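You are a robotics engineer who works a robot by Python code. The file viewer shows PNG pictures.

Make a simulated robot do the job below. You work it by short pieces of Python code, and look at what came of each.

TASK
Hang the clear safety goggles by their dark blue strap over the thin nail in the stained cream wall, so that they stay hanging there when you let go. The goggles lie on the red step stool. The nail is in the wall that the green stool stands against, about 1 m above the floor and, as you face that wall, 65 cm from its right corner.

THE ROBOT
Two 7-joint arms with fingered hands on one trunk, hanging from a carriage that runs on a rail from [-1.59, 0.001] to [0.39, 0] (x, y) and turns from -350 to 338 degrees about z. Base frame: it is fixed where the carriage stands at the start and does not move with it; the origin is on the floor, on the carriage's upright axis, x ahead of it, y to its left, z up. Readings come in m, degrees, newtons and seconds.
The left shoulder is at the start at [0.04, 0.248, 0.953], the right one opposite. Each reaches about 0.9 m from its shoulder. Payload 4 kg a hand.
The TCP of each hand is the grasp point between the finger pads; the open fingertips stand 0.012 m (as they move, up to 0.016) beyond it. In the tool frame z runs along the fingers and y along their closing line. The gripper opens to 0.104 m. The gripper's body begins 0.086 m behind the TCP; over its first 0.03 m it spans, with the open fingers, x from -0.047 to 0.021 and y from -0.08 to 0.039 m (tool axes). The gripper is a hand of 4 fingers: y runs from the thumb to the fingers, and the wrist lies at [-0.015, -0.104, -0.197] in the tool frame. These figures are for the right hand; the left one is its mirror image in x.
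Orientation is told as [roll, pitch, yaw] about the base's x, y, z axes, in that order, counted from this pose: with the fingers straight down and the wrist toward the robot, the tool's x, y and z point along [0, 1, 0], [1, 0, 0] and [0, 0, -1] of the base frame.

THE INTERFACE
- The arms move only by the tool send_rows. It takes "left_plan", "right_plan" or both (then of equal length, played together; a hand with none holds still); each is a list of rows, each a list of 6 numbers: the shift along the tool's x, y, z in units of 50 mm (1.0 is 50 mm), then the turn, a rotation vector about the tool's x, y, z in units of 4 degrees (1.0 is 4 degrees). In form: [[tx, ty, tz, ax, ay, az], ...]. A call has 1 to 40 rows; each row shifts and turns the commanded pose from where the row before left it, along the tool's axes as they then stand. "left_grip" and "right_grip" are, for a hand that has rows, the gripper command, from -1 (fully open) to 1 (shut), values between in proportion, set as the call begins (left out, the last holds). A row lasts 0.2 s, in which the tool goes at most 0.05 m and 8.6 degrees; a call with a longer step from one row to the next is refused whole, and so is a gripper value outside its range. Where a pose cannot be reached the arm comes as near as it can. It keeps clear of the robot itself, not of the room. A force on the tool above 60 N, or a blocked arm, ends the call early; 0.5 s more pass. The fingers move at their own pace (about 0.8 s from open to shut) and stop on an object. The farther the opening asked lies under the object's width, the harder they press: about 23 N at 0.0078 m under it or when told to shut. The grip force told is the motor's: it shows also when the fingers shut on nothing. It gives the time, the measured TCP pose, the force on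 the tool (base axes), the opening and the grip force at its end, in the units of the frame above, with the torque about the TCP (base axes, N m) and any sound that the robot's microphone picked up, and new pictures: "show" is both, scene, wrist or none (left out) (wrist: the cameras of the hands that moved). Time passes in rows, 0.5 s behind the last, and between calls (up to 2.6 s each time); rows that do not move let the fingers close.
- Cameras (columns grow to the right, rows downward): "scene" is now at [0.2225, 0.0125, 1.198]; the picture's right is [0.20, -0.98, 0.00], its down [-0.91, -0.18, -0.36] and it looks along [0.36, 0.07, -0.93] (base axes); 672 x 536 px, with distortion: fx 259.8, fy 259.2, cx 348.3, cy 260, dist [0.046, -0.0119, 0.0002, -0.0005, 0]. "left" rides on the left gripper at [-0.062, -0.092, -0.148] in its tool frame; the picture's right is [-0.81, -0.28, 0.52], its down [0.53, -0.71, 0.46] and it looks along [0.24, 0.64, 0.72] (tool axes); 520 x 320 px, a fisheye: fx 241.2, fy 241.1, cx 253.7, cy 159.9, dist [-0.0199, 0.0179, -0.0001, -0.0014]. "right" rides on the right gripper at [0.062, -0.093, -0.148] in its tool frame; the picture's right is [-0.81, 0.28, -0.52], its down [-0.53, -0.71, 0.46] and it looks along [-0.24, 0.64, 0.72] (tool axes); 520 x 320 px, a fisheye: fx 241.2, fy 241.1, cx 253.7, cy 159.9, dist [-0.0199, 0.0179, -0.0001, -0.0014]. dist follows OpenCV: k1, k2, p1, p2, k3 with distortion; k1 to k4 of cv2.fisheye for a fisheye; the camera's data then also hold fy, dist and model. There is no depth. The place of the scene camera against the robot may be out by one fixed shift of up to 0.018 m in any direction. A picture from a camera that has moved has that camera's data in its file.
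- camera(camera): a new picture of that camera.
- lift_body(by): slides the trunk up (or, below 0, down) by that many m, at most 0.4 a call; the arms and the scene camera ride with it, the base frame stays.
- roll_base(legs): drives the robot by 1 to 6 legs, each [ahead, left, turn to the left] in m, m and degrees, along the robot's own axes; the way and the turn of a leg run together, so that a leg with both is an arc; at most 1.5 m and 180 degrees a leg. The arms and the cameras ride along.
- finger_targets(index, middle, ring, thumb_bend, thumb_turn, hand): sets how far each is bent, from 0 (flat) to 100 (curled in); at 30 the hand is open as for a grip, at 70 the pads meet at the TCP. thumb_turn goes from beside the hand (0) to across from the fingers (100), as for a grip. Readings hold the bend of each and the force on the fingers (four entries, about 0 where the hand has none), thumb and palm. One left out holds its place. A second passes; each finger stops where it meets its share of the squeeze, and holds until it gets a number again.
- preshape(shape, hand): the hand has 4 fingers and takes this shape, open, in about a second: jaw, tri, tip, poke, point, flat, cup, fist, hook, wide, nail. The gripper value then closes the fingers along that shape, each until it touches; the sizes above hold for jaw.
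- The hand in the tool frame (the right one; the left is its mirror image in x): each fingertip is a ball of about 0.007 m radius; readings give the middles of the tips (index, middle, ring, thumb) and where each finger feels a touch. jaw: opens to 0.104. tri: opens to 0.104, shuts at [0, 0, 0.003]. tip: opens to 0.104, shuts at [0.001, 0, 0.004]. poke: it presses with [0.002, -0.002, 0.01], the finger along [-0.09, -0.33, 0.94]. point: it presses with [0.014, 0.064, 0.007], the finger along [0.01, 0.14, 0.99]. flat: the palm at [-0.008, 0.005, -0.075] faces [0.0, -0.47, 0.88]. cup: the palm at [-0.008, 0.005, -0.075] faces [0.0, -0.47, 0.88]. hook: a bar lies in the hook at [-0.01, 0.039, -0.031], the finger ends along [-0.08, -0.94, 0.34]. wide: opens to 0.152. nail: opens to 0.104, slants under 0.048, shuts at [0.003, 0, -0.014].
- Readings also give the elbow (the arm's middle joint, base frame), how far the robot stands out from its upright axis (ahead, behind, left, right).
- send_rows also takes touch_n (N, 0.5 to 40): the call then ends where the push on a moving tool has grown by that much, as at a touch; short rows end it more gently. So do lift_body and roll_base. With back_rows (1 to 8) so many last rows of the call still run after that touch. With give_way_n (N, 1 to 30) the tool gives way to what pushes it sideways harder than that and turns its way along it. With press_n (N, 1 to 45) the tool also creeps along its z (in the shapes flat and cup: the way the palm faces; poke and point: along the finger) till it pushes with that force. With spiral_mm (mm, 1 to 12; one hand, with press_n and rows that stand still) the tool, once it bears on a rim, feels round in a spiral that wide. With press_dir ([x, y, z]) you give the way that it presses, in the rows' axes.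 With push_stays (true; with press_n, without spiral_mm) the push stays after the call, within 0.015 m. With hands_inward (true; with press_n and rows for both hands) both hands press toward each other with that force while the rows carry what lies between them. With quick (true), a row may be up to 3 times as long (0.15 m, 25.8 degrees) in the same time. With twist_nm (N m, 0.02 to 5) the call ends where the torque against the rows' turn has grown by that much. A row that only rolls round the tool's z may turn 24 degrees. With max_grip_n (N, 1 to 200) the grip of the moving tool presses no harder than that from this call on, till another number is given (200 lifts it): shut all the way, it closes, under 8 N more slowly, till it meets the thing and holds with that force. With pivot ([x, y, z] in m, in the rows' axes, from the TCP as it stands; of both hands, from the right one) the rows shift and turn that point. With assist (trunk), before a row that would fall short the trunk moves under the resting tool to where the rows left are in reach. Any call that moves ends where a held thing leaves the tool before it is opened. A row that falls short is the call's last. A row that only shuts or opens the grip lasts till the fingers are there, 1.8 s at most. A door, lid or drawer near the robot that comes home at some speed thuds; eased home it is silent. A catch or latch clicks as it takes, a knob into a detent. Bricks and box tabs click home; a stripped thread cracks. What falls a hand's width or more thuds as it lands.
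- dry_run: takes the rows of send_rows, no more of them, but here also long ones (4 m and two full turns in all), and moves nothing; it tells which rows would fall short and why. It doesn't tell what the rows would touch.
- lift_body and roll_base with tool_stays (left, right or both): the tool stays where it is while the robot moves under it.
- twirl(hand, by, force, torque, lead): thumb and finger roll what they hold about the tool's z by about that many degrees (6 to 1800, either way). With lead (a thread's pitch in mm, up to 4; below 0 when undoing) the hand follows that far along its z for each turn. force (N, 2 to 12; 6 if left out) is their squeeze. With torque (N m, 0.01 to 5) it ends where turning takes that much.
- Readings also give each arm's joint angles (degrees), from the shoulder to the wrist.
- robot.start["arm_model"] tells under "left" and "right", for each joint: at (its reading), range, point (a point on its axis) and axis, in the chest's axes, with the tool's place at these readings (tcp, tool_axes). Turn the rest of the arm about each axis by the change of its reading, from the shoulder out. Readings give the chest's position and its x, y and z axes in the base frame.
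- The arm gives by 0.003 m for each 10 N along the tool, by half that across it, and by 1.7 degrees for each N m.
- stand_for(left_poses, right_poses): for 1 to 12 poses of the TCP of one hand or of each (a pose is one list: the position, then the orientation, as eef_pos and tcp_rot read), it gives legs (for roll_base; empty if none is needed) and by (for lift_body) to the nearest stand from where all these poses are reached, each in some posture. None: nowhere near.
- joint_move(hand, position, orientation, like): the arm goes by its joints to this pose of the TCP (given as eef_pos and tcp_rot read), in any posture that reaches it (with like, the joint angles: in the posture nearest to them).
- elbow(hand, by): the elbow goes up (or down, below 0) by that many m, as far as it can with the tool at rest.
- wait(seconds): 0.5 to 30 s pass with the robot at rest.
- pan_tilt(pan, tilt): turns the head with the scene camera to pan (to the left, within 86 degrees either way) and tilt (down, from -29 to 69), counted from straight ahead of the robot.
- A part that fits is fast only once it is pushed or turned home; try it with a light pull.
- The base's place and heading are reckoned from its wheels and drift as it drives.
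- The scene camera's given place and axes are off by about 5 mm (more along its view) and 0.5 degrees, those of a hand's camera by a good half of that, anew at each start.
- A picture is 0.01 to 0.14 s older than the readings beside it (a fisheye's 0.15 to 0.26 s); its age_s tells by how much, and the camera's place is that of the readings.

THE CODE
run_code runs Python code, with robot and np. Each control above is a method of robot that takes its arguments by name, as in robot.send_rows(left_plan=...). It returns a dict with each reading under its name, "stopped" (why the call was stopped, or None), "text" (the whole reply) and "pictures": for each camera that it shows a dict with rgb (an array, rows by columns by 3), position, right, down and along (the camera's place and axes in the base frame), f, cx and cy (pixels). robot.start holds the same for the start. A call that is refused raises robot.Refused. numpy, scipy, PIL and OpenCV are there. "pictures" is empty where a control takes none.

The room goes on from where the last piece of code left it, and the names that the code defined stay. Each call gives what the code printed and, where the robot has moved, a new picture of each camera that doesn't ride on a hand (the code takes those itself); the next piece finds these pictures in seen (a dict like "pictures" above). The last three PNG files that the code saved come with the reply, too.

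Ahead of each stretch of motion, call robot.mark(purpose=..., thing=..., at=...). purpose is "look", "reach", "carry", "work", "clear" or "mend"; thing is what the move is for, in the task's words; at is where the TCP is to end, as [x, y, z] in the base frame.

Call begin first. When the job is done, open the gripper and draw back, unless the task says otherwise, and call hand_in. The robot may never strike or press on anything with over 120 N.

Request:
begin()

```text
The code runs in /workdir/runs/start0.
time_s: 0.0
left_eef_pos: [0.3242, 0.2147, 0.3971]
left_tcp_rot: [0.0, 0.0, 0.0]
left_wrist_force: [0.1, -0.3, 0.0]
left_ft_torque: [0.01, 0.02, 0.01]
left_gripper_width: 0.1036
left_gripper_force: 0.1
left_shape: jaw
left_bend: [30.0, 30.0, 30.0, 30.0, 97.0]
left_finger forces: [0.0, 0.0, 0.1, 0.1, 0.1, 0.1]
left_fingertips: [[-0.0062, 0.0576, 0.0034], [0.0105, 0.0593, 0.0044], [0.0281, 0.06, -0.0001], [0.0002, -0.0592, 0.0022]]
left_joint angles: [-32.8, 19.6, -13.9, 118.0, -8.8, -47.4, 29.0]
left_elbow: [-0.1023, 0.3503, 0.6744]
right_eef_pos: [0.6435, -0.0412, 0.9812]
right_tcp_rot: [0.0, 0.0, 0.0]
right_wrist_force: [0.6, -0.7, 0.4]
right_ft_torque: [0.04, 0.01, 0.04]
right_gripper_width: 0.1037
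right_gripper_force: 0.1
right_shape: jaw
right_bend: [30.0, 30.0, 30.0, 30.0, 97.0]
right_finger forces: [0.0, 0.0, 0.0, 0.1, 0.1, 0.0]
right_fingertips: [[0.0059, 0.0575, 0.0028], [-0.0114, 0.059, 0.0046], [-0.0285, 0.059, 0.0], [0.0003, -0.0588, 0.0019]]
right_joint angles: [102.4, 16.9, -71.6, 72.9, -115.6, 92.7, -128.4]
right_elbow: [0.348, -0.3178, 1.0293]
trunk travel left (down, up): [-0.075, 0.688]
robot x, y, heading: [-0.0021, -0.0, 0.0]
stands out: [0.72, 0.176, 0.419, 0.394]
chest position: [-0.0, 0.0001, 0.9526]
chest axes: [[1.0, 0.0, 0.0], [0.0, 1.0, 0.0], [0.0, 0.0, 1.0]]
head pan, tilt: [11.2, 68.8]
at 0 s; pictures: scene
```

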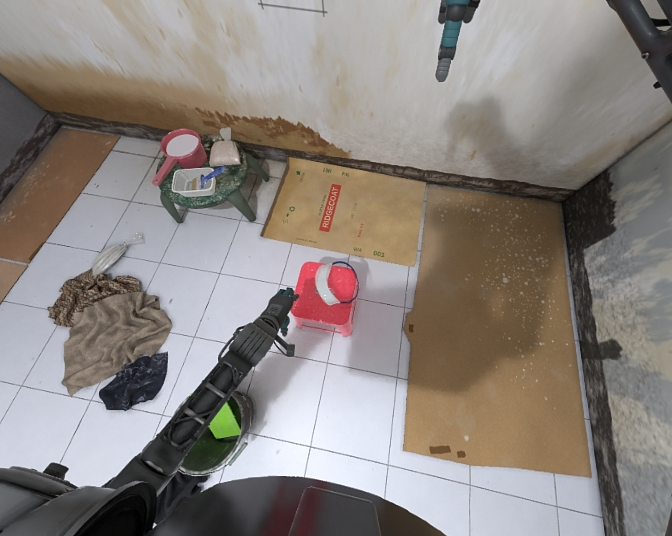

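```python
import json, cv2
from PIL import Image
s=robot.start
for k,v in s.items():
    if k not in('pictures','text'): print(k, v)
p=s['pictures']['scene']
print({k:v for k,v in p.items() if k!='rgb'})
Image.fromarray(p['rgb']).resize((1344,1072),Image.LANCZOS).save('s0.png')
Image.fromarray(p['rgb'][235:355,265:385]).resize((960,960),Image.BICUBIC).save('s0c.png')
print([m for m in dir(robot) if not m.startswith('_')])
```

```text
stopped None
time_s 0.0
left_eef_pos [0.3242, 0.2147, 0.3971]
left_tcp_rot [0.0, 0.0, 0.0]
left_wrist_force [0.1, -0.3, 0.0]
left_ft_torque [0.01, 0.02, 0.01]
left_gripper_width 0.1036
left_gripper_force 0.1
left_shape jaw
left_bend [30.0, 30.0, 30.0, 30.0, 97.0]
left_finger forces [0.0, 0.0, 0.1, 0.1, 0.1, 0.1]
left_fingertips [[-0.0062, 0.0576, 0.0034], [0.0105, 0.0593, 0.0044], [0.0281, 0.06, -0.0001], [0.0002, -0.0592, 0.0022]]
left_joint angles [-32.8, 19.6, -13.9, 118.0, -8.8, -47.4, 29.0]
left_elbow [-0.1023, 0.3503, 0.6744]
right_eef_pos [0.6435, -0.0412, 0.9812]
right_tcp_rot [0.0, 0.0, 0.0]
right_wrist_force [0.6, -0.7, 0.4]
right_ft_torque [0.04, 0.01, 0.04]
right_gripper_width 0.1037
right_gripper_force 0.1
right_shape jaw
right_bend [30.0, 30.0, 30.0, 30.0, 97.0]
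right_finger forces [0.0, 0.0, 0.0, 0.1, 0.1, 0.0]
right_fingertips [[0.0059, 0.0575, 0.0028], [-0.0114, 0.059, 0.0046], [-0.0285, 0.059, 0.0], [0.0003, -0.0588, 0.0019]]
right_joint angles [102.4, 16.9, -71.6, 72.9, -115.6, 92.7, -128.4]
right_elbow [0.348, -0.3178, 1.0293]
trunk travel left (down, up) [-0.075, 0.688]
robot x, y, heading [-0.0021, -0.0, 0.0]
stands out [0.72, 0.176, 0.419, 0.394]
chest position [-0.0, 0.0001, 0.9526]
chest axes [[1.0, 0.0, 0.0], [0.0, 1.0, 0.0], [0.0, 0.0, 1.0]]
head pan, tilt [11.2, 68.8]
arm_model {'left': {'at': [-32.77, 19.6, -13.94, 117.96, -8.84, -47.45, 29.05], 'range': [[-66.0, 170.0], [-23.0, 147.0], [-147.0, 147.0], [2.0, 144.0], [-164.0, 164.0], [-115.0, 115.0], [-172.0, 172.0]], 'point': [[0.04, 0.1765, 0.0], [0.04, 0.2483, 0.0], [-0.0097, 0.2809, -0.0771], [-0.1017, 0.3501, -0.2753], [-0.0008, 0.3157, -0.3225], [0.2194, 0.2302, -0.359], [0.2525, 0.2302, -0.403]], 'axis': [[0.0, -1.0, 0.0], [0.8408, 0.0, -0.5413], [0.5099, -0.3354, 0.7921], [-0.3788, -0.9143, -0.1433], [-0.9212, 0.3578, 0.1527], [-0.3879, -0.8743, -0.2919], [-0.6015, 0.0002, 0.7988]], 'slides': [False, False, False, False, False, False, False], 'tcp': [0.3238, 0.2152, -0.5563], 'tool_axes': [[0.0, 1.0, -0.0002], [1.0, 0.0, -0.0003], [-0.0003, -0.0002, -1.0]]}, 'right': {'at': [102.35, 16.9, -71.56, 72.95, -115.62, 92.74, -128.44], 'range': [[-66.0, 170.0], [-23.0, 147.0], [-147.0, 147.0], [2.0, 144.0], [-164.0, 164.0], [-115.0, 115.0], [-172.0, 172.0]], 'point': [[0.04, -0.1765, 0.0], [0.04, -0.2483, 0.0], [0.131, -0.2766, 0.0199], [0.3495, -0.3147, 0.0777], [0.4277, -0.2434, 0.1268], [0.5393, -0.0564, 0.2252], [0.5724, -0.0564, 0.1813]], 'axis': [[0.0, -1.0, 0.0], [0.2139, 0.0, -0.9769], [0.9347, -0.2907, 0.2047], [-0.2928, -0.3027, 0.907], [0.467, 0.7825,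 0.4119], [-0.6257, 0.6215, -0.4713], [0.6017, 0.0002, -0.7987]], 'slides': [False, False, False, False, False, False, False], 'tcp': [0.6437, -0.0413, 0.028], 'tool_axes': [[-0.0003, 1.0, 0.0], [1.0, 0.0003, -0.0001], [-0.0001, 0.0, -1.0]]}}
{'position': array([0.2225, 0.0125, 1.198 ]), 'right': array([ 0.195 , -0.9808,  0.    ]), 'down': array([-0.9141, -0.1818, -0.3624]), 'along': array([ 0.3554,  0.0707, -0.932 ]), 'f': 259.8, 'cx': 348.3, 'cy': 260.0, 'fy': 259.2, 'dist': array([ 0.046 , -0.0119,  0.0002, -0.0005,  0.    ]), 'model': 'radial', 'age_s': 0.122}
['Refused', 'start']
at 0 s; pictures: s0.png, s0c.png
```

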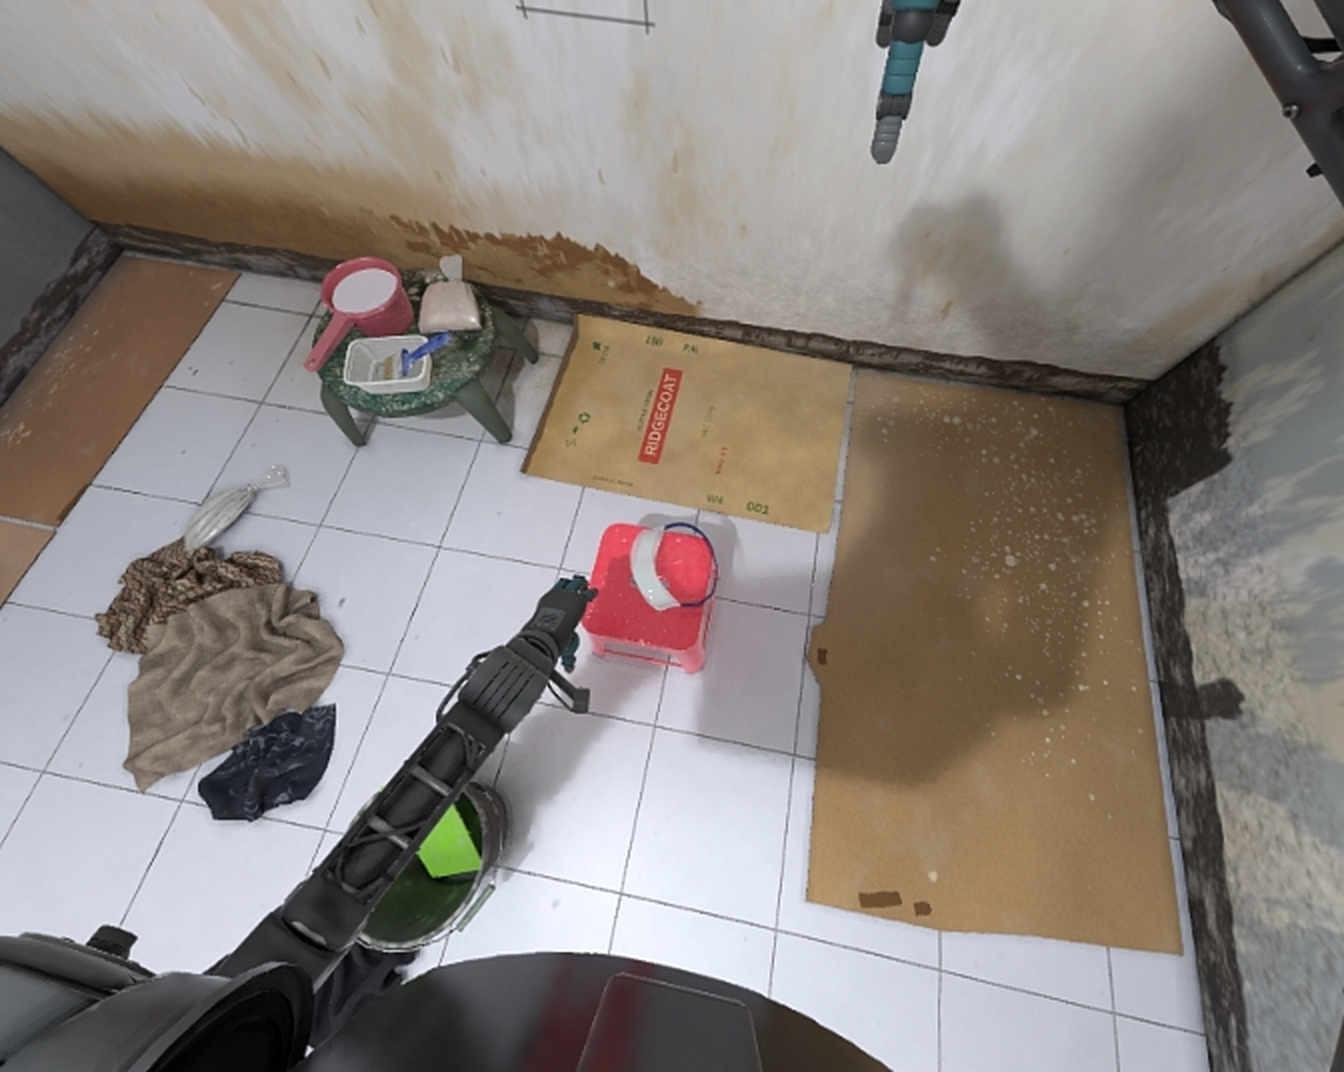

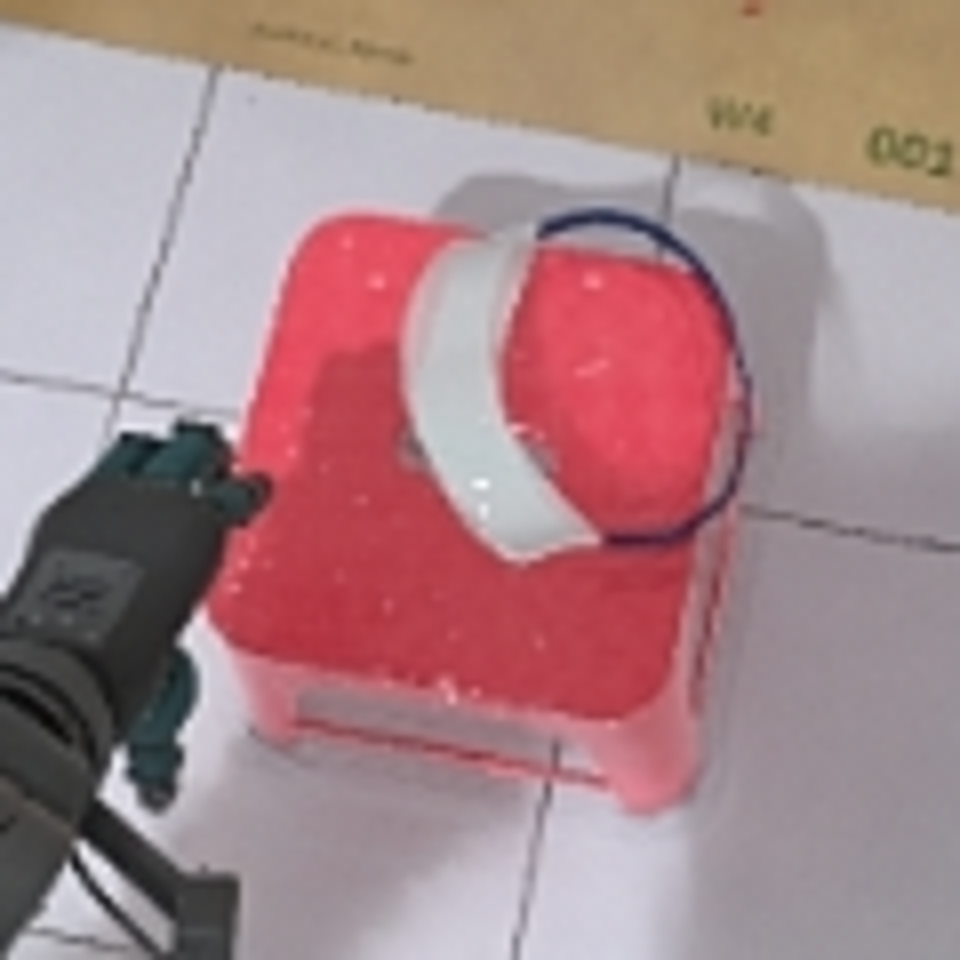

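```python
from scipy.spatial.transform import Rotation as Rot
def Kmat(p): return np.array([[p['f'],0,p['cx']],[0,p.get('fy',p['f']),p['cy']],[0,0,1.]])
def Rc(p): return np.stack([p['right'],p['down'],p['along']],1)
def ray(p,uv):
    uv=np.array(uv,float).reshape(-1,1,2)
    if p['model']=='radial': n=cv2.undistortPointsIter(uv,Kmat(p),np.array(p['dist']),None,None,(3,100,1e-9)).reshape(-1,2)
    else: n=cv2.fisheye.undistortPoints(uv,Kmat(p),np.array(p['dist'])).reshape(-1,2)
    d=np.c_[n,np.ones(len(n))]@Rc(p).T
    d/=np.linalg.norm(d,axis=1,keepdims=True)
    return d[0] if len(d)==1 else d
def proj(p,X):
    X=np.array(X,float).reshape(-1,3); c=(X-p['position'])@Rc(p)
    if p['model']=='radial': u=cv2.projectPoints(c,np.zeros(3),np.zeros(3),Kmat(p),np.array(p['dist']))[0]
    else: u=cv2.fisheye.projectPoints(c.reshape(-1,1,3),np.zeros(3),np.zeros(3),Kmat(p),np.array(p['dist']))[0]
    u=u.reshape(-1,2)
    return u[0] if len(u)==1 else u
def hit(p,uv,ax,val):
    d=ray(p,uv); t=(val-p['position'][ax])/d[...,ax]
    return p['position']+d*(t[...,None] if d.ndim>1 else t)
def tri(obs):
    A=np.zeros((3,3));b=np.zeros(3)
    for p,uv in obs:
        d=ray(p,uv);M=np.eye(3)-np.outer(d,d);A+=M;b+=M@p['position']
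    X=np.linalg.solve(A,b)
    return X,[np.round(proj(p,X)-np.array(uv),1) for p,uv in obs]
def save(p,name,box=None,z=2,grid=None):
    im=p['rgb'] if isinstance(p,dict) else p
    if box is None: box=(0,0,im.shape[1],im.shape[0])
    x0,y0,x1,y1=[int(v) for v in box]
    x0=max(x0,0);y0=max(y0,0)
    c=np.ascontiguousarray(im[y0:y1,x0:x1]); c=cv2.resize(c,None,fx=z,fy=z,interpolation=cv2.INTER_CUBIC)
    if grid:
        for x in range((x0//grid+1)*grid,x1,grid):
            X=int((x-x0+.5)*z); cv2.line(c,(X,0),(X,8),(255,255,0),1); cv2.putText(c,str(x),(X-12,20),0,.4,(255,255,0),1)
        for y in range((y0//grid+1)*grid,y1,grid):
            Y=int((y-y0+.5)*z); cv2.line(c,(0,Y),(8,Y),(255,255,0),1); cv2.putText(c,str(y),(10,Y+4),0,.4,(255,255,0),1)
    Image.fromarray(c).save(name)
S0=p
print(hit(S0,[(62,125),(288,157),(425,183),(562,202),(591,476)],2,0))
L0=robot.camera(camera='left')['pictures']['left']; R0=robot.camera(camera='right')['pictures']['right']
save(L0,'l0.png',grid=50);save(R0,'r0.png',grid=50)
for q in (L0,R0): print({k:v for k,v in q.items() if k!='rgb'})
```

```text
[[ 1.19049925  1.92560234  0.        ]
 [ 1.24031249  0.57073762  0.        ]
 [ 1.21304438 -0.22452791  0.        ]
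 [ 1.22200511 -0.93823557  0.        ]
 [ 0.02551061 -0.92430066  0.        ]]
{'position': array([0.231 , 0.1527, 0.5454]), 'right': array([-0.2748, -0.8106, -0.5172]), 'down': array([-0.713 ,  0.5326, -0.456 ]), 'along': array([ 0.645 ,  0.2435, -0.7243]), 'f': 241.2, 'cx': 253.7, 'cy': 159.9, 'fy': 241.1, 'dist': array([-0.0199,  0.0179, -0.0001, -0.0014]), 'model': 'fisheye', 'age_s': 0.248}
{'position': array([0.5501, 0.0187, 1.1282]), 'right': array([ 0.2741, -0.8102,  0.5182]), 'down': array([-0.713 , -0.5328, -0.4558]), 'along': array([ 0.6454, -0.2445, -0.7236]), 'f': 241.2, 'cx': 253.7, 'cy': 159.9, 'fy': 241.1, 'dist': array([-0.0199,  0.0179, -0.0001, -0.0014]), 'model': 'fisheye', 'age_s': 0.227}
at 0 s; pictures: l0.png, r0.png
```

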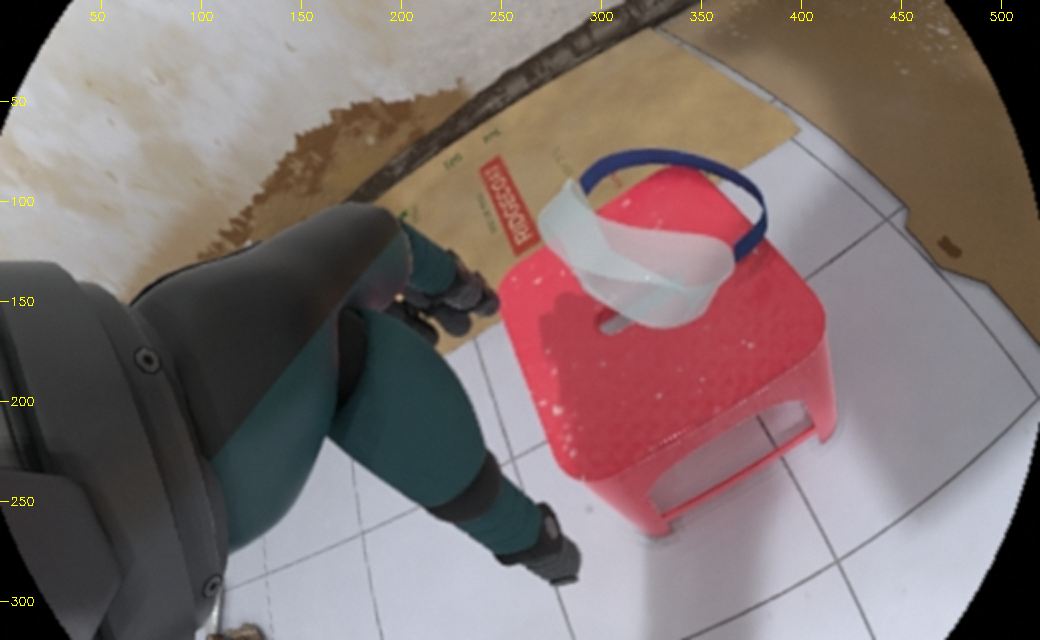

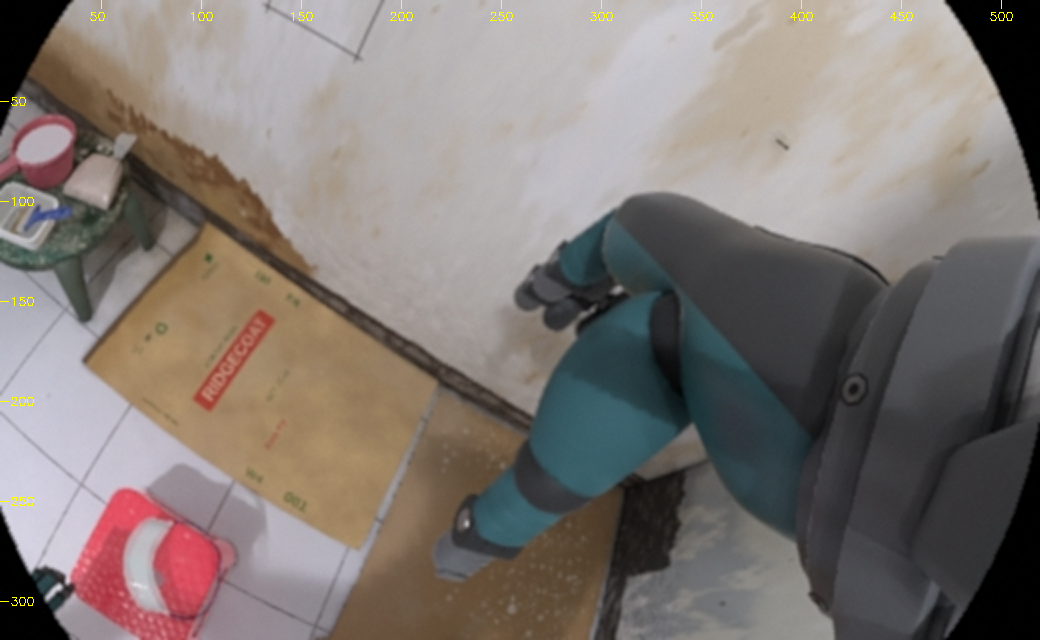

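```python
save(R0,'a.png',(360,45,420,95),14,10)
save(L0,'b.png',(240,60,430,280),5,10)
save(R0,'c.png',(20,230,140,320),8,10)
for x in (1.2,1.24,1.28): print(hit(R0,(390.5,71.5),0,x))
```

```text
[ 1.2        -0.29965317  1.03008796]
[ 1.24       -0.31924715  1.02404937]
[ 1.28       -0.33884113  1.01801078]
at 0 s; pictures: a.png, b.png, c.png
```

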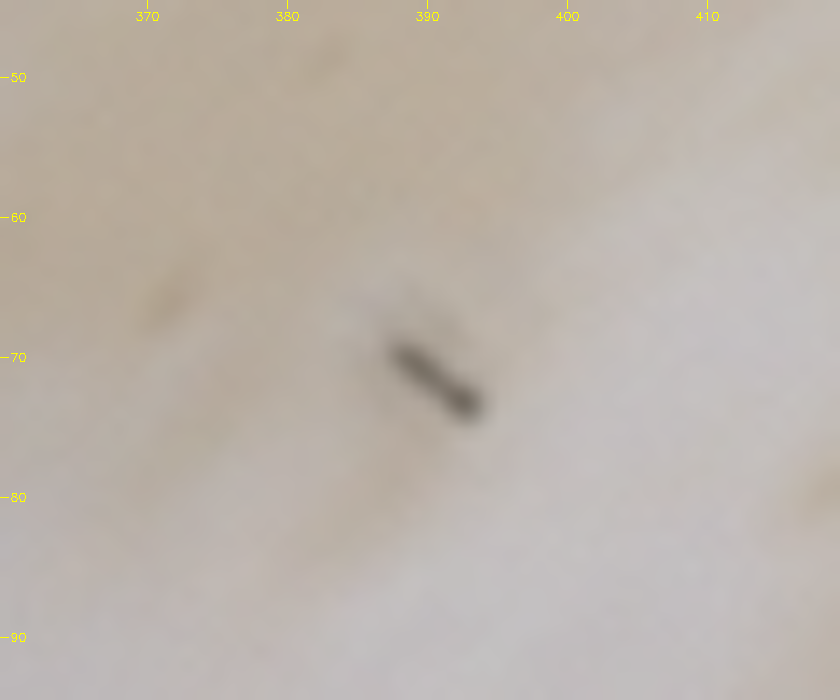

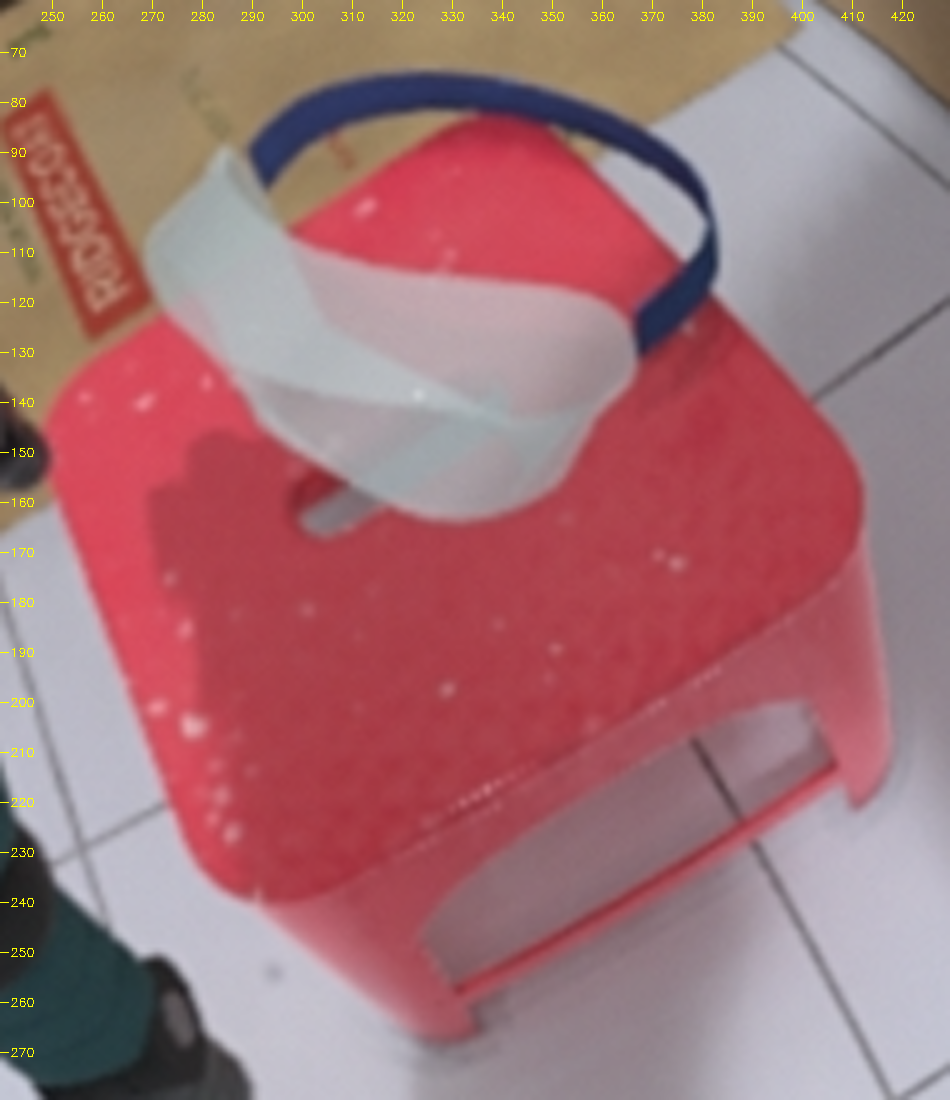

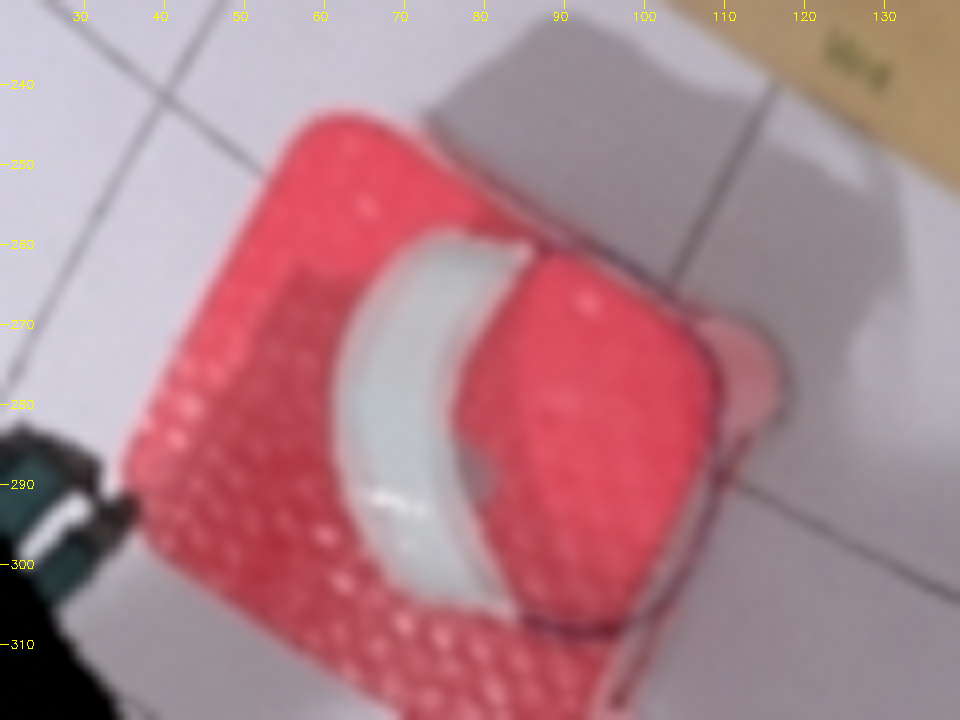

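```python
for n,o in dict(speck1=[(338.6,269.4),(312.5,101),(92.8,267)],speck2=[(311.6,269.5),(268.3,140),(65.3,255.3)],far=[(331.8,263.5),(291,94),(86,260.5)],near=[(339.5,302),(366.5,126),(84.5,306)]).items():
    print(n,tri(list(zip((S0,L0,R0),o))))
    print('  LR',tri(list(zip((L0,R0),o[1:]))))
save(S0,'a.png',(295,250,375,320),12,10)
save(L0,'b.png',(260,65,395,170),8,10)
```

```text
speck1 (array([0.54552615, 0.11291055, 0.23684529]), [array([ 0.6, -0.5]), array([-0.3,  0.8]), array([-0.5,  0.3])])
  LR (array([0.54743157, 0.11180623, 0.23631014]), [array([-0.2,  0.1]), array([0.1, 0.1])])
speck2 (array([0.52480651, 0.21714768, 0.23666552]), [array([ 0.5, -0.6]), array([0.4, 0.6]), array([-0.6,  0.2])])
  LR (array([0.52658169, 0.21656754, 0.23651005]), [array([ 0.4, -0.1]), array([-0.2, -0.1])])
far (array([0.55167909, 0.13916606, 0.27340624]), [array([ 0.7, -0.6]), array([-0.4,  0.9]), array([-0.5,  0.4])])
  LR (array([0.55370172, 0.13803992, 0.27297576]), [array([-0.2,  0.1]), array([0. , 0.1])])
near (array([0.41305481, 0.07877939, 0.27145559]), [array([ 1.1, -0.5]), array([-0.4,  1.1]), array([-0.9,  0.2])])
  LR (array([0.41498296, 0.07683799, 0.27011117]), [array([ 0.1, -0. ]), array([-0.1, -0. ])])
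at 0 s; pictures: a.png, b.png
```

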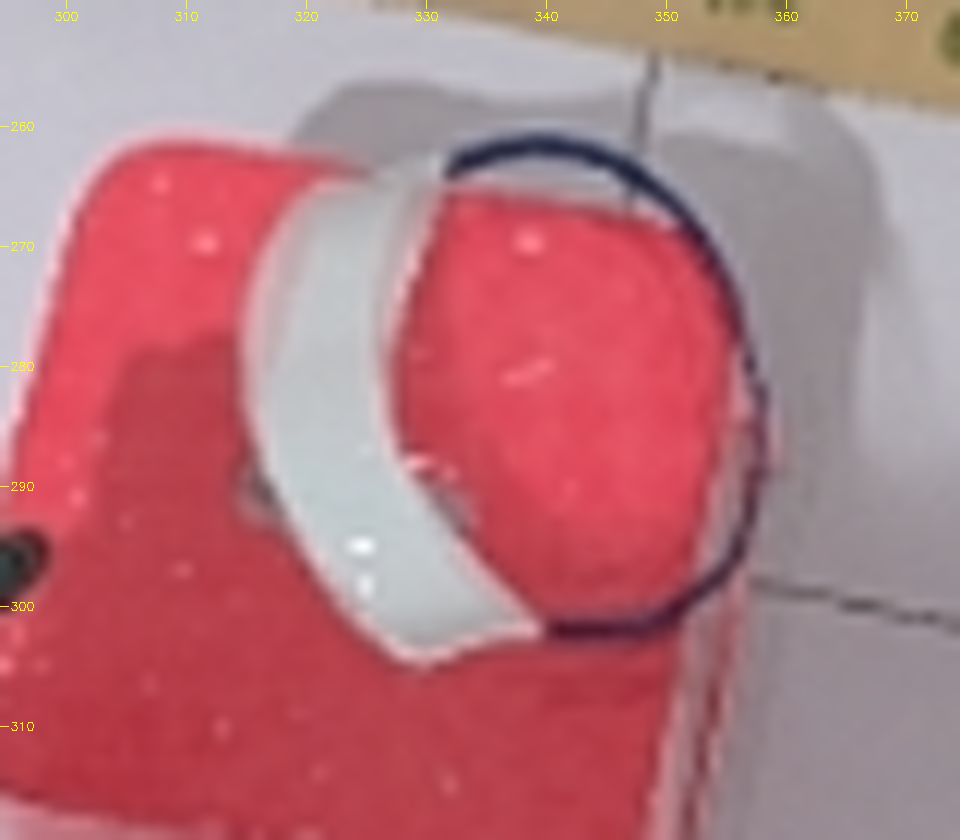

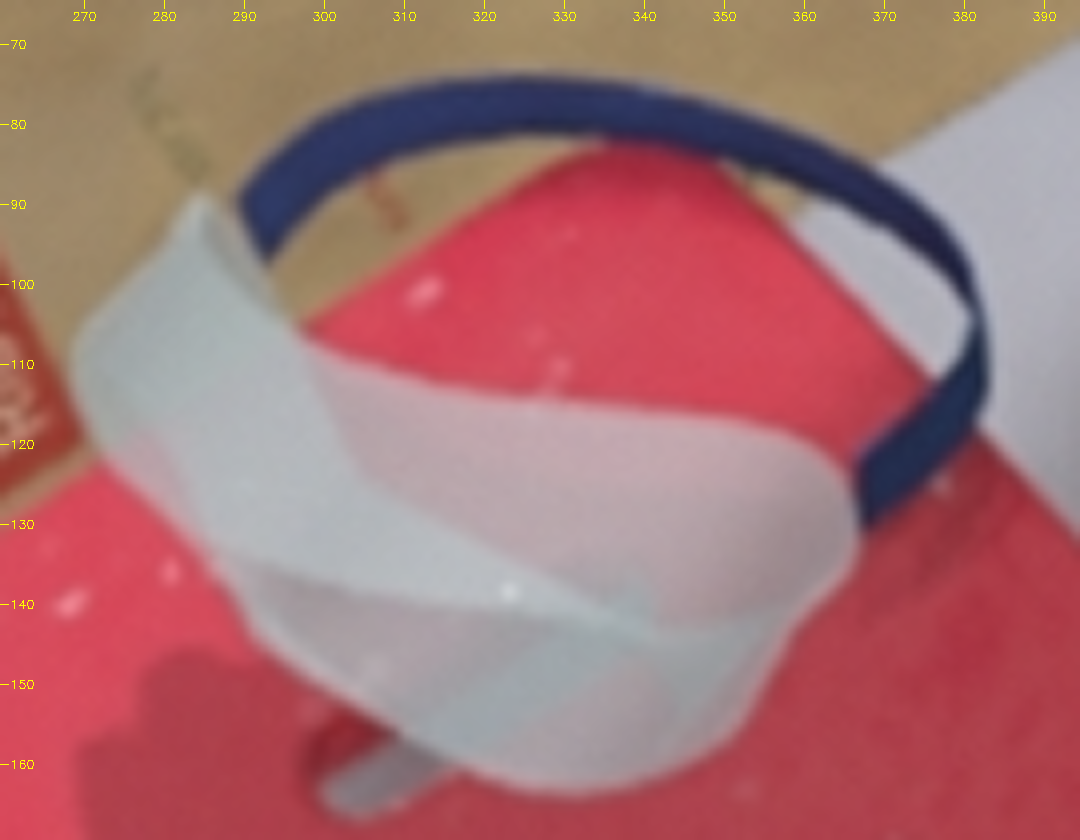

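```python
np.set_printoptions(precision=4,suppress=True,linewidth=160)
strap_px=[(332,263.3),(335,262),(339,261.5),(344,262.6),(349,265.8),(353,270.5),(356,277),(357.7,284),(357.7,290),(356.5,295),(353.5,299.5),(349,301.7),(344,302.1),(340,302)]
off=np.array([0.003,-0.002,0])
ST=hit(S0,strap_px,2,0.272); print(ST)
top_px=[(331,264),(329,271),(327,279),(328,287),(332,294),(339,302),(330,304.5),(325,301),(319,292),(315,282),(316,272),(321,265)]
print(hit(S0,top_px,2,0.30))
up=[(289.5,90),(296,83),(305,77.5),(315,74.8),(326,74),(340,75.3),(352,78.5),(365,84),(376,92),(381,103),(376,113),(367,122)]
lo=[(293,97),(299,90),(307,85),(316,82),(326,81),(340,82),(352,85),(365,91),(376,99),(382.5,108),(381,119),(368,130.5)]
print(hit(L0,up,2,0.279));print(hit(L0,lo,2,0.264))
# ortho views
def ortho(p,z,xr,yr,res=0.0004):
    xs=np.arange(xr[1],xr[0],-res); ys=np.arange(yr[1],yr[0],-res)
    Y,X=np.meshgrid(ys,xs); P=np.stack([X,Y,np.full_like(X,z)],-1).reshape(-1,3)
    u=proj(p,P).reshape(X.shape+(2,)).astype(np.float32)
    im=cv2.remap(p['rgb'],u[...,0],u[...,1],cv2.INTER_CUBIC)
    for x in np.arange(np.ceil(xr[0]/.02)*.02,xr[1],.02):
        r=int((xr[1]-x)/res); cv2.line(im,(0,r),(10,r),(255,255,0),1); cv2.putText(im,'%.2f'%x,(12,r+4),0,.35,(255,255,0),1)
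    for y in np.arange(np.ceil(yr[0]/.02)*.02,yr[1],.02):
        c=int((yr[1]-y)/res); cv2.line(im,(c,0),(c,10),(255,255,0),1); cv2.putText(im,'%.2f'%y,(c-14,22),0,.35,(255,255,0),1)
    return im
Image.fromarray(np.hstack([ortho(q,0.272,(0.34,0.62),(-0.01,0.23)) for q in (S0,R0,L0)])).save('a.png')
```

```text
[[0.5503 0.1409 0.272 ]
 [0.5577 0.1309 0.272 ]
 [0.5627 0.1163 0.272 ]
 [0.562  0.0967 0.272 ]
 [0.5529 0.0755 0.272 ]
 [0.5374 0.0571 0.272 ]
 [0.5144 0.0413 0.272 ]
 [0.489  0.0301 0.272 ]
 [0.4666 0.026  0.272 ]
 [0.4474 0.0269 0.272 ]
 [0.429  0.0345 0.272 ]
 [0.418  0.0488 0.272 ]
 [0.4131 0.0662 0.272 ]
 [0.4106 0.0803 0.272 ]]
[[0.537  0.1401 0.3   ]
 [0.5089 0.1412 0.3   ]
 [0.4778 0.1415 0.3   ]
 [0.4494 0.1313 0.3   ]
 [0.4273 0.1118 0.3   ]
 [0.4043 0.0817 0.3   ]
 [0.3896 0.1105 0.3   ]
 [0.3982 0.1303 0.3   ]
 [0.4255 0.1584 0.3   ]
 [0.4584 0.1812 0.3   ]
 [0.4959 0.1868 0.3   ]
 [0.526  0.1753 0.3   ]]
[[0.5576 0.1359 0.279 ]
 [0.5638 0.1192 0.279 ]
 [0.5628 0.1004 0.279 ]
 [0.554  0.0839 0.279 ]
 [0.5401 0.0689 0.279 ]
 [0.5186 0.0534 0.279 ]
 [0.4976 0.0434 0.279 ]
 [0.4729 0.0354 0.279 ]
 [0.4483 0.0329 0.279 ]
 [0.4271 0.0403 0.279 ]
 [0.4179 0.0565 0.279 ]
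 [0.414  0.0752 0.279 ]]
[[0.5544 0.1376 0.264 ]
 [0.5612 0.1213 0.264 ]
 [0.5606 0.1042 0.264 ]
 [0.5541 0.0882 0.264 ]
 [0.542  0.0737 0.264 ]
 [0.5211 0.057  0.264 ]
 [0.5002 0.046  0.264 ]
 [0.4743 0.038  0.264 ]
 [0.4494 0.035  0.264 ]
 [0.4293 0.038  0.264 ]
 [0.4152 0.0518 0.264 ]
 [0.4116 0.078  0.264 ]]
at 0 s; pictures: a.png
```

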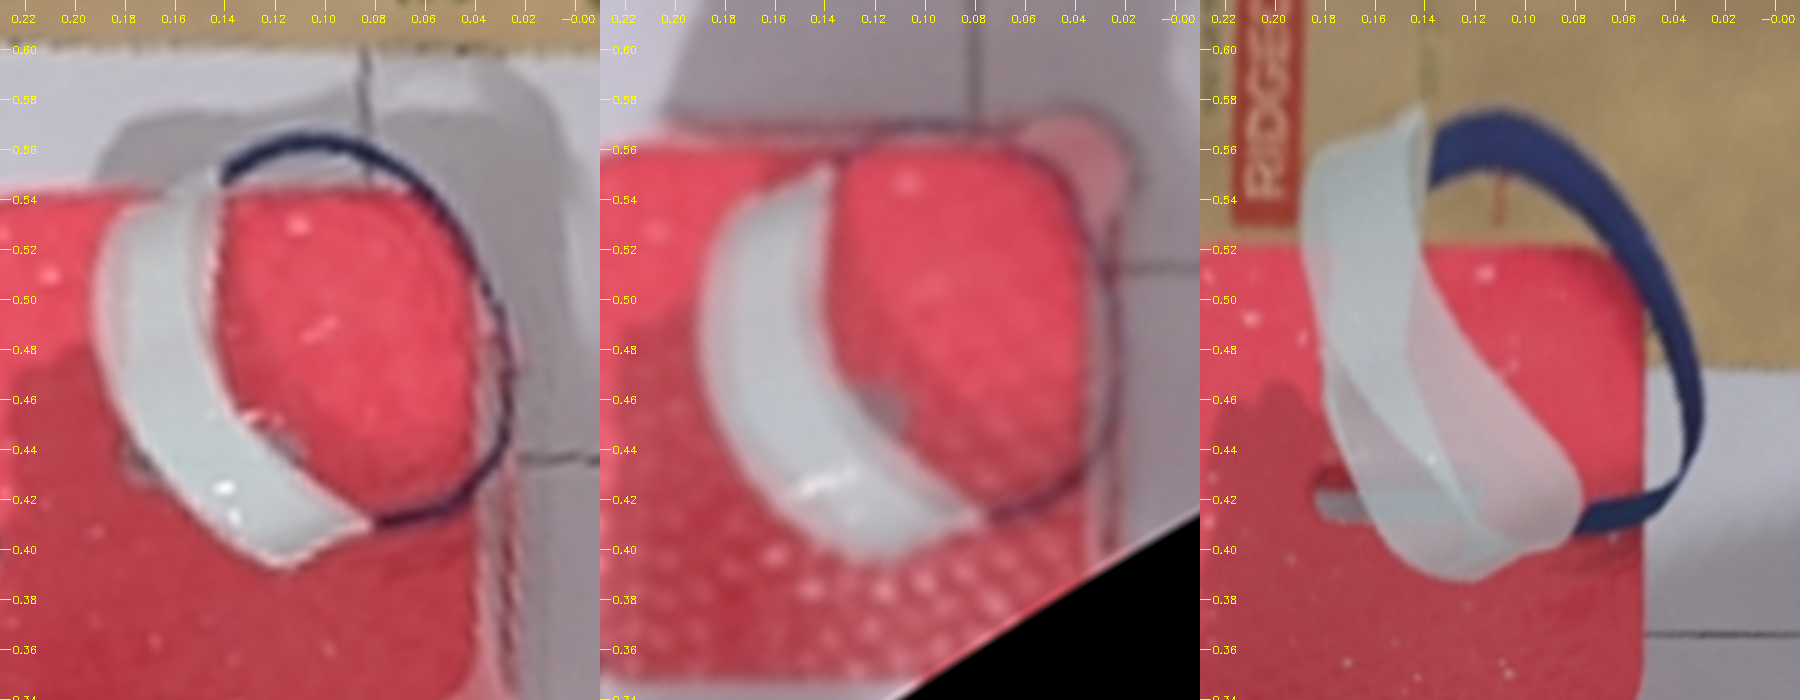

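```python
save(S0,'a.png',(245,0,345,40),10,10); save(R0,'b.png',(120,0,220,45),10,10)
print(tri([(S0,(323.3,11.3)),(R0,(177.6,28.3))]))
print(tri([(S0,(261.3,4.3)),(R0,(133,3))]))
for x in (1.22,1.24,1.26):
    B=hit(R0,(388,69.6),0,x); T=hit(R0,(392.7,73.2),1,B[1]); print(B,T,T-B)
Rnom=np.array([[0,1,0],[1,0,0],[0,0,-1.]]).T
def rpy2R(r): return Rot.from_euler('xyz',r,degrees=True).as_matrix()@Rnom
def R2rpy(R): return Rot.from_matrix(R@Rnom.T).as_euler('xyz',degrees=True)
for pitch in (-75,-80,-100):
    print(pitch,rpy2R([0,pitch,0]).T)
    r=robot.stand_for(left_poses=[[1.18,-0.32,0.90,0,pitch,0],[1.08,-0.32,0.93,0,pitch,0]]); print(r['text'])
```

```text
(array([1.2986, 0.3127, 0.6598]), [array([-0.1, -0.1]), array([0. , 0.1])])
(array([1.2739, 0.5205, 0.6717]), [array([-0.7, -1.3]), array([0. , 0.8])])
[ 1.22   -0.2996  1.0252] [ 1.183  -0.2996  1.0342] [-0.037  0.     0.009]
[ 1.24   -0.3091  1.0221] [ 1.2018 -0.3091  1.0314] [-0.0382  0.      0.0093]
[ 1.26   -0.3186  1.0191] [ 1.2207 -0.3186  1.0286] [-0.0393  0.      0.0095]
-75 [[ 0.      1.      0.    ]
 [ 0.2588  0.      0.9659]
 [ 0.9659  0.     -0.2588]]
legs: [[0.3756, -0.0002, 0.0], [0.0, 0.0, -60.0]]
by: 0.0
-80 [[ 0.      1.      0.    ]
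 [ 0.1736  0.      0.9848]
 [ 0.9848  0.     -0.1736]]
legs: [[0.3756, -0.0002, 0.0], [0.0, 0.0, -60.0]]
by: 0.0
-100 [[ 0.      1.      0.    ]
 [-0.1736  0.      0.9848]
 [ 0.9848  0.      0.1736]]
legs: [[0.3756, -0.0002, 0.0], [0.0, 0.0, -90.0]]
by: 0.0
at 0 s; pictures: scene, a.png, b.png
```

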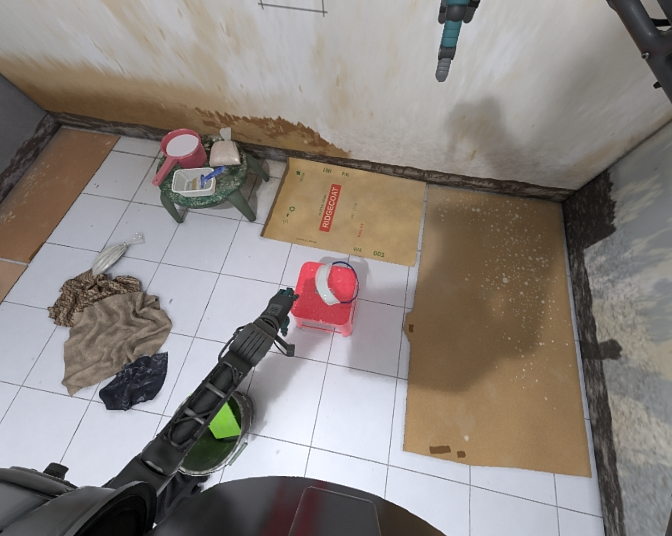

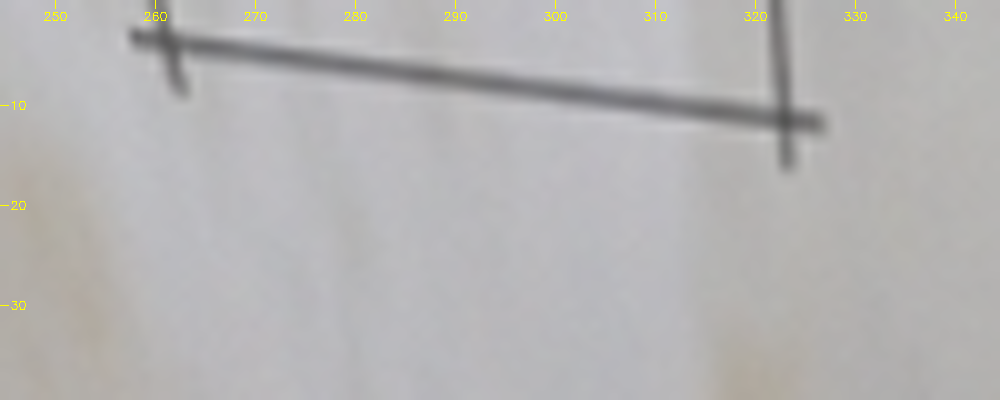

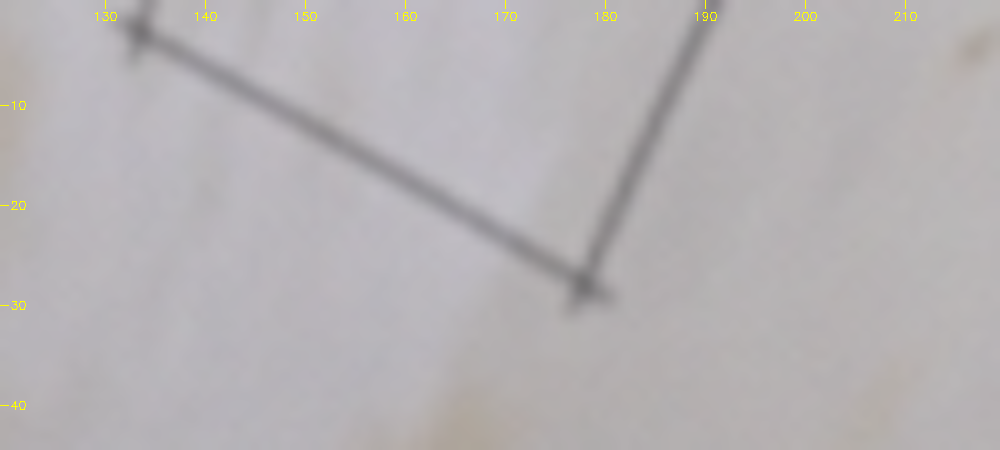

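```python
Image.fromarray(np.hstack([ortho(q,0.305,(0.36,0.60),(0.0,0.22),0.0004) for q in (S0,R0,L0)])).save('a.png')
from scipy.spatial.transform import Slerp
from scipy.interpolate import CubicSpline
last=dict(robot.start)
def pose(h='left',r=None):
    r=r or last
    return np.array(r[h+'_eef_pos'],float), rpy2R(r[h+'_tcp_rot'])
def rows_from(P0,R0_,poses):
    rows=[];P,R=P0,R0_
    for Pn,Rn in poses:
        rows.append(list(R.T@(Pn-P)/0.05)+list(np.degrees(Rot.from_matrix(R.T@Rn).as_rotvec())/4)); P,R=Pn,Rn
    return [[float(v) for v in r] for r in rows]
def ease(n):
    t=np.arange(1,n+1)/n
    return 0.35*t+0.65*(0.5-0.5*np.cos(np.pi*t))
def path(P0,R0_,P1,R1,n,via=None,rs=(0,1)):
    s=ease(n); sl=Slerp([0,1],Rot.from_matrix([R0_,R1]))
    pts=[np.array(P0,float)]+[np.array(v,float) for v in (via or [])]+[np.array(P1,float)]
    def bez(t):
        q=pts
        while len(q)>1: q=[(1-t)*a+t*b for a,b in zip(q[:-1],q[1:])]
        return q[0]
    return [(bez(t),sl(np.clip((t-rs[0])/(rs[1]-rs[0]),0,1)).as_matrix()) for t in s]
def show(r,keys=('eef_pos','tcp_rot','wrist_force','ft_torque','gripper_width','gripper_force','finger forces','bend','fingertips','joint angles','elbow'),h='left'):
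    global last
    last=r
    print('stopped',r['stopped'],'t',r.get('time_s'))
    for k in keys: print(' ',k,r.get(h+'_'+k))
    for k in r:
        if not k.startswith(('left_','right_')) and k not in('text','pictures','stopped','time_s'): print(' ',k,r[k])
w=np.array([0.915,0.404,0]);w/=np.linalg.norm(w); b=np.array([w[1],-w[0],0]); M=np.array([0.484,0.108,0.272])
yaw=np.degrees(np.arctan2(b[1],b[0]));print(yaw)
Rg=rpy2R([0,0,yaw]); G=M-0.055*b-0.004*w; G[2]=0.293; print(G)
P,R=pose()
ps=path(P,R,G+[0,0,0.05],Rg,12,via=[G+[-0.02,0.005,0.10]])
rows=rows_from(P,R,ps); print(np.abs(rows).max(0))
print(robot.dry_run(left_plan=rows+[[0,0,1.0,0,0,0]])['text'])
```

```text
-66.1771005074706
[0.4581 0.1567 0.293 ]
[0.1101 0.3877 0.152  0.     0.     1.8742]
every row is in reach
left fingertips at the last pose, as now bent (base frame): [[0.476, 0.102, 0.29], [0.492, 0.108, 0.289], [0.508, 0.113, 0.293], [0.434, 0.211, 0.291]]
at 0 s; pictures: scene, a.png
```

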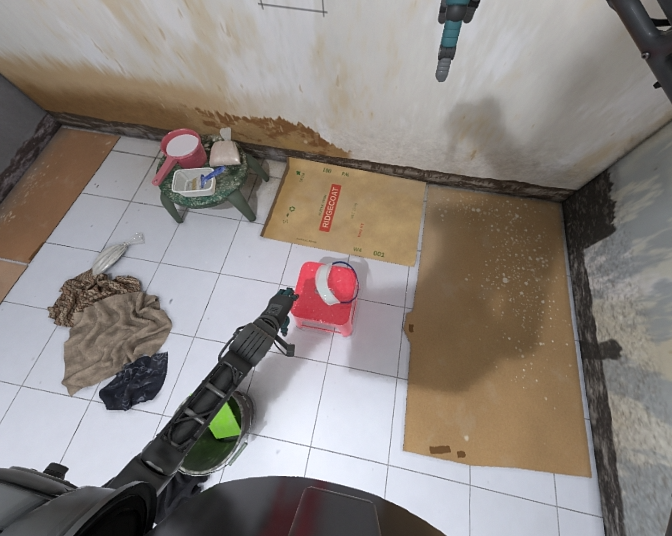

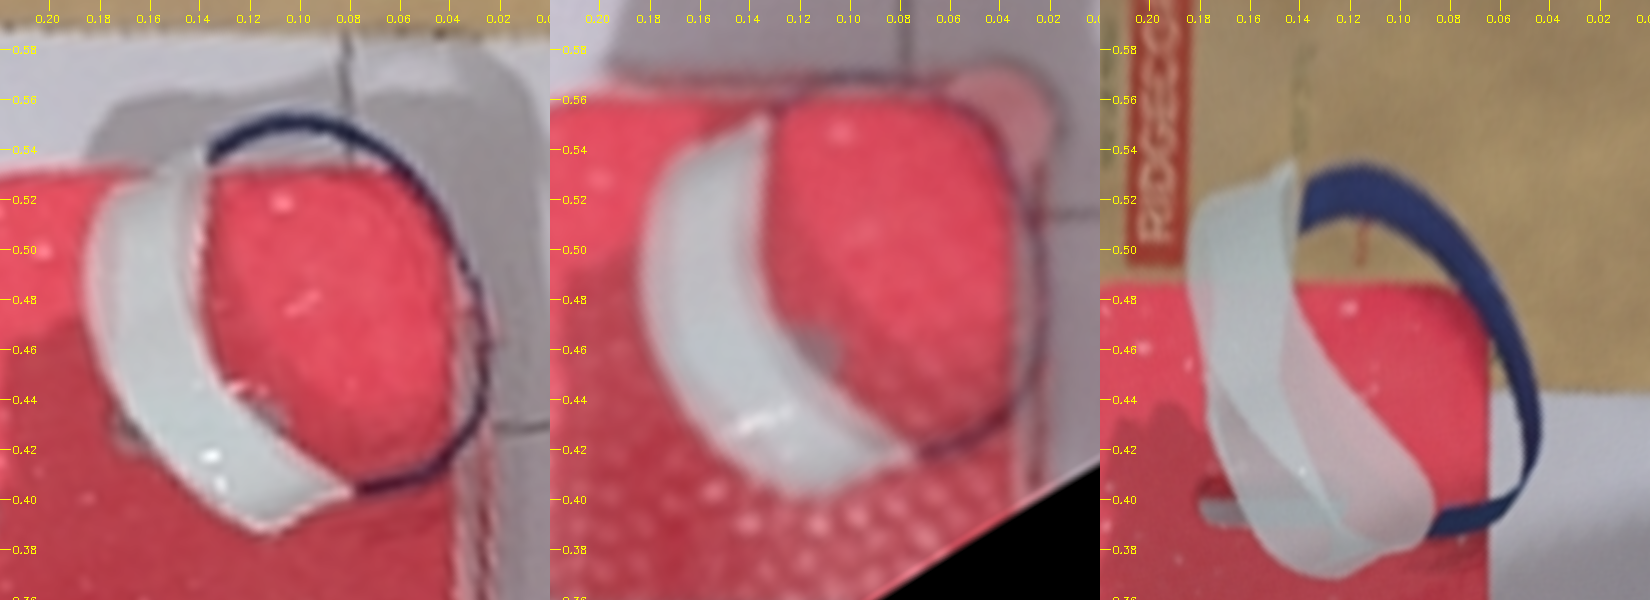

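```python
G=np.array([0.4585,0.153,0.291])
robot.mark(purpose='reach',thing='clear safety goggles',at=G.tolist())
P,R=pose()
ps=path(P,R,G+[0,0,0.048],Rg,11,via=[G+[-0.02,0.005,0.10]])
r=robot.send_rows(left_plan=rows_from(P,R,ps),left_grip=-0.55,show='both'); show(r)
L1=r['pictures']['left'];S1=r['pictures']['scene']; R1=robot.camera(camera='right')['pictures']['right']
save(L1,'a.png',None,2.5,50); save(S1,'b.png',(270,220,390,330),8,10); save(R1,'c.png',(10,220,140,320),8,10)
```

```text
stopped None t 2.7
  eef_pos [0.4576, 0.1545, 0.3371]
  tcp_rot [0.1, 0.1, -66.0]
  wrist_force [-0.1, 0.5, 0.0]
  ft_torque [-0.03, 0.01, -0.03]
  gripper_width 0.0804
  gripper_force 0.0
  finger forces [0.0, 0.0, 0.0, 0.0, 0.0, 0.1]
  bend [39.0, 39.0, 39.0, 40.0, 99.0]
  fingertips [[-0.0066, 0.0475, 0.0041], [0.011, 0.0471, 0.0041], [0.0272, 0.0484, 0.0008], [-0.0005, -0.048, 0.0033]]
  joint angles [19.0, 33.3, -50.5, 75.9, 70.4, -40.1, -53.4]
  elbow [0.1496, 0.4074, 0.6912]
  left joints allow a turn about the tool's z of [130.0, -100.0]
  trunk travel left (down, up) [-0.075, 0.688]
  robot x, y, heading [-0.0021, -0.0, 0.0]
  stands out [0.72, 0.094, 0.489, 0.394]
  chest position [-0.0, 0.0002, 0.9526]
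  chest axes [[1.0, 0.0, 0.0], [0.0, 1.0, 0.0001], [0.0, -0.0001, 1.0]]
  head pan, tilt [11.2, 68.8]
at 3 s; pictures: scene, a.png, b.png, c.png
```

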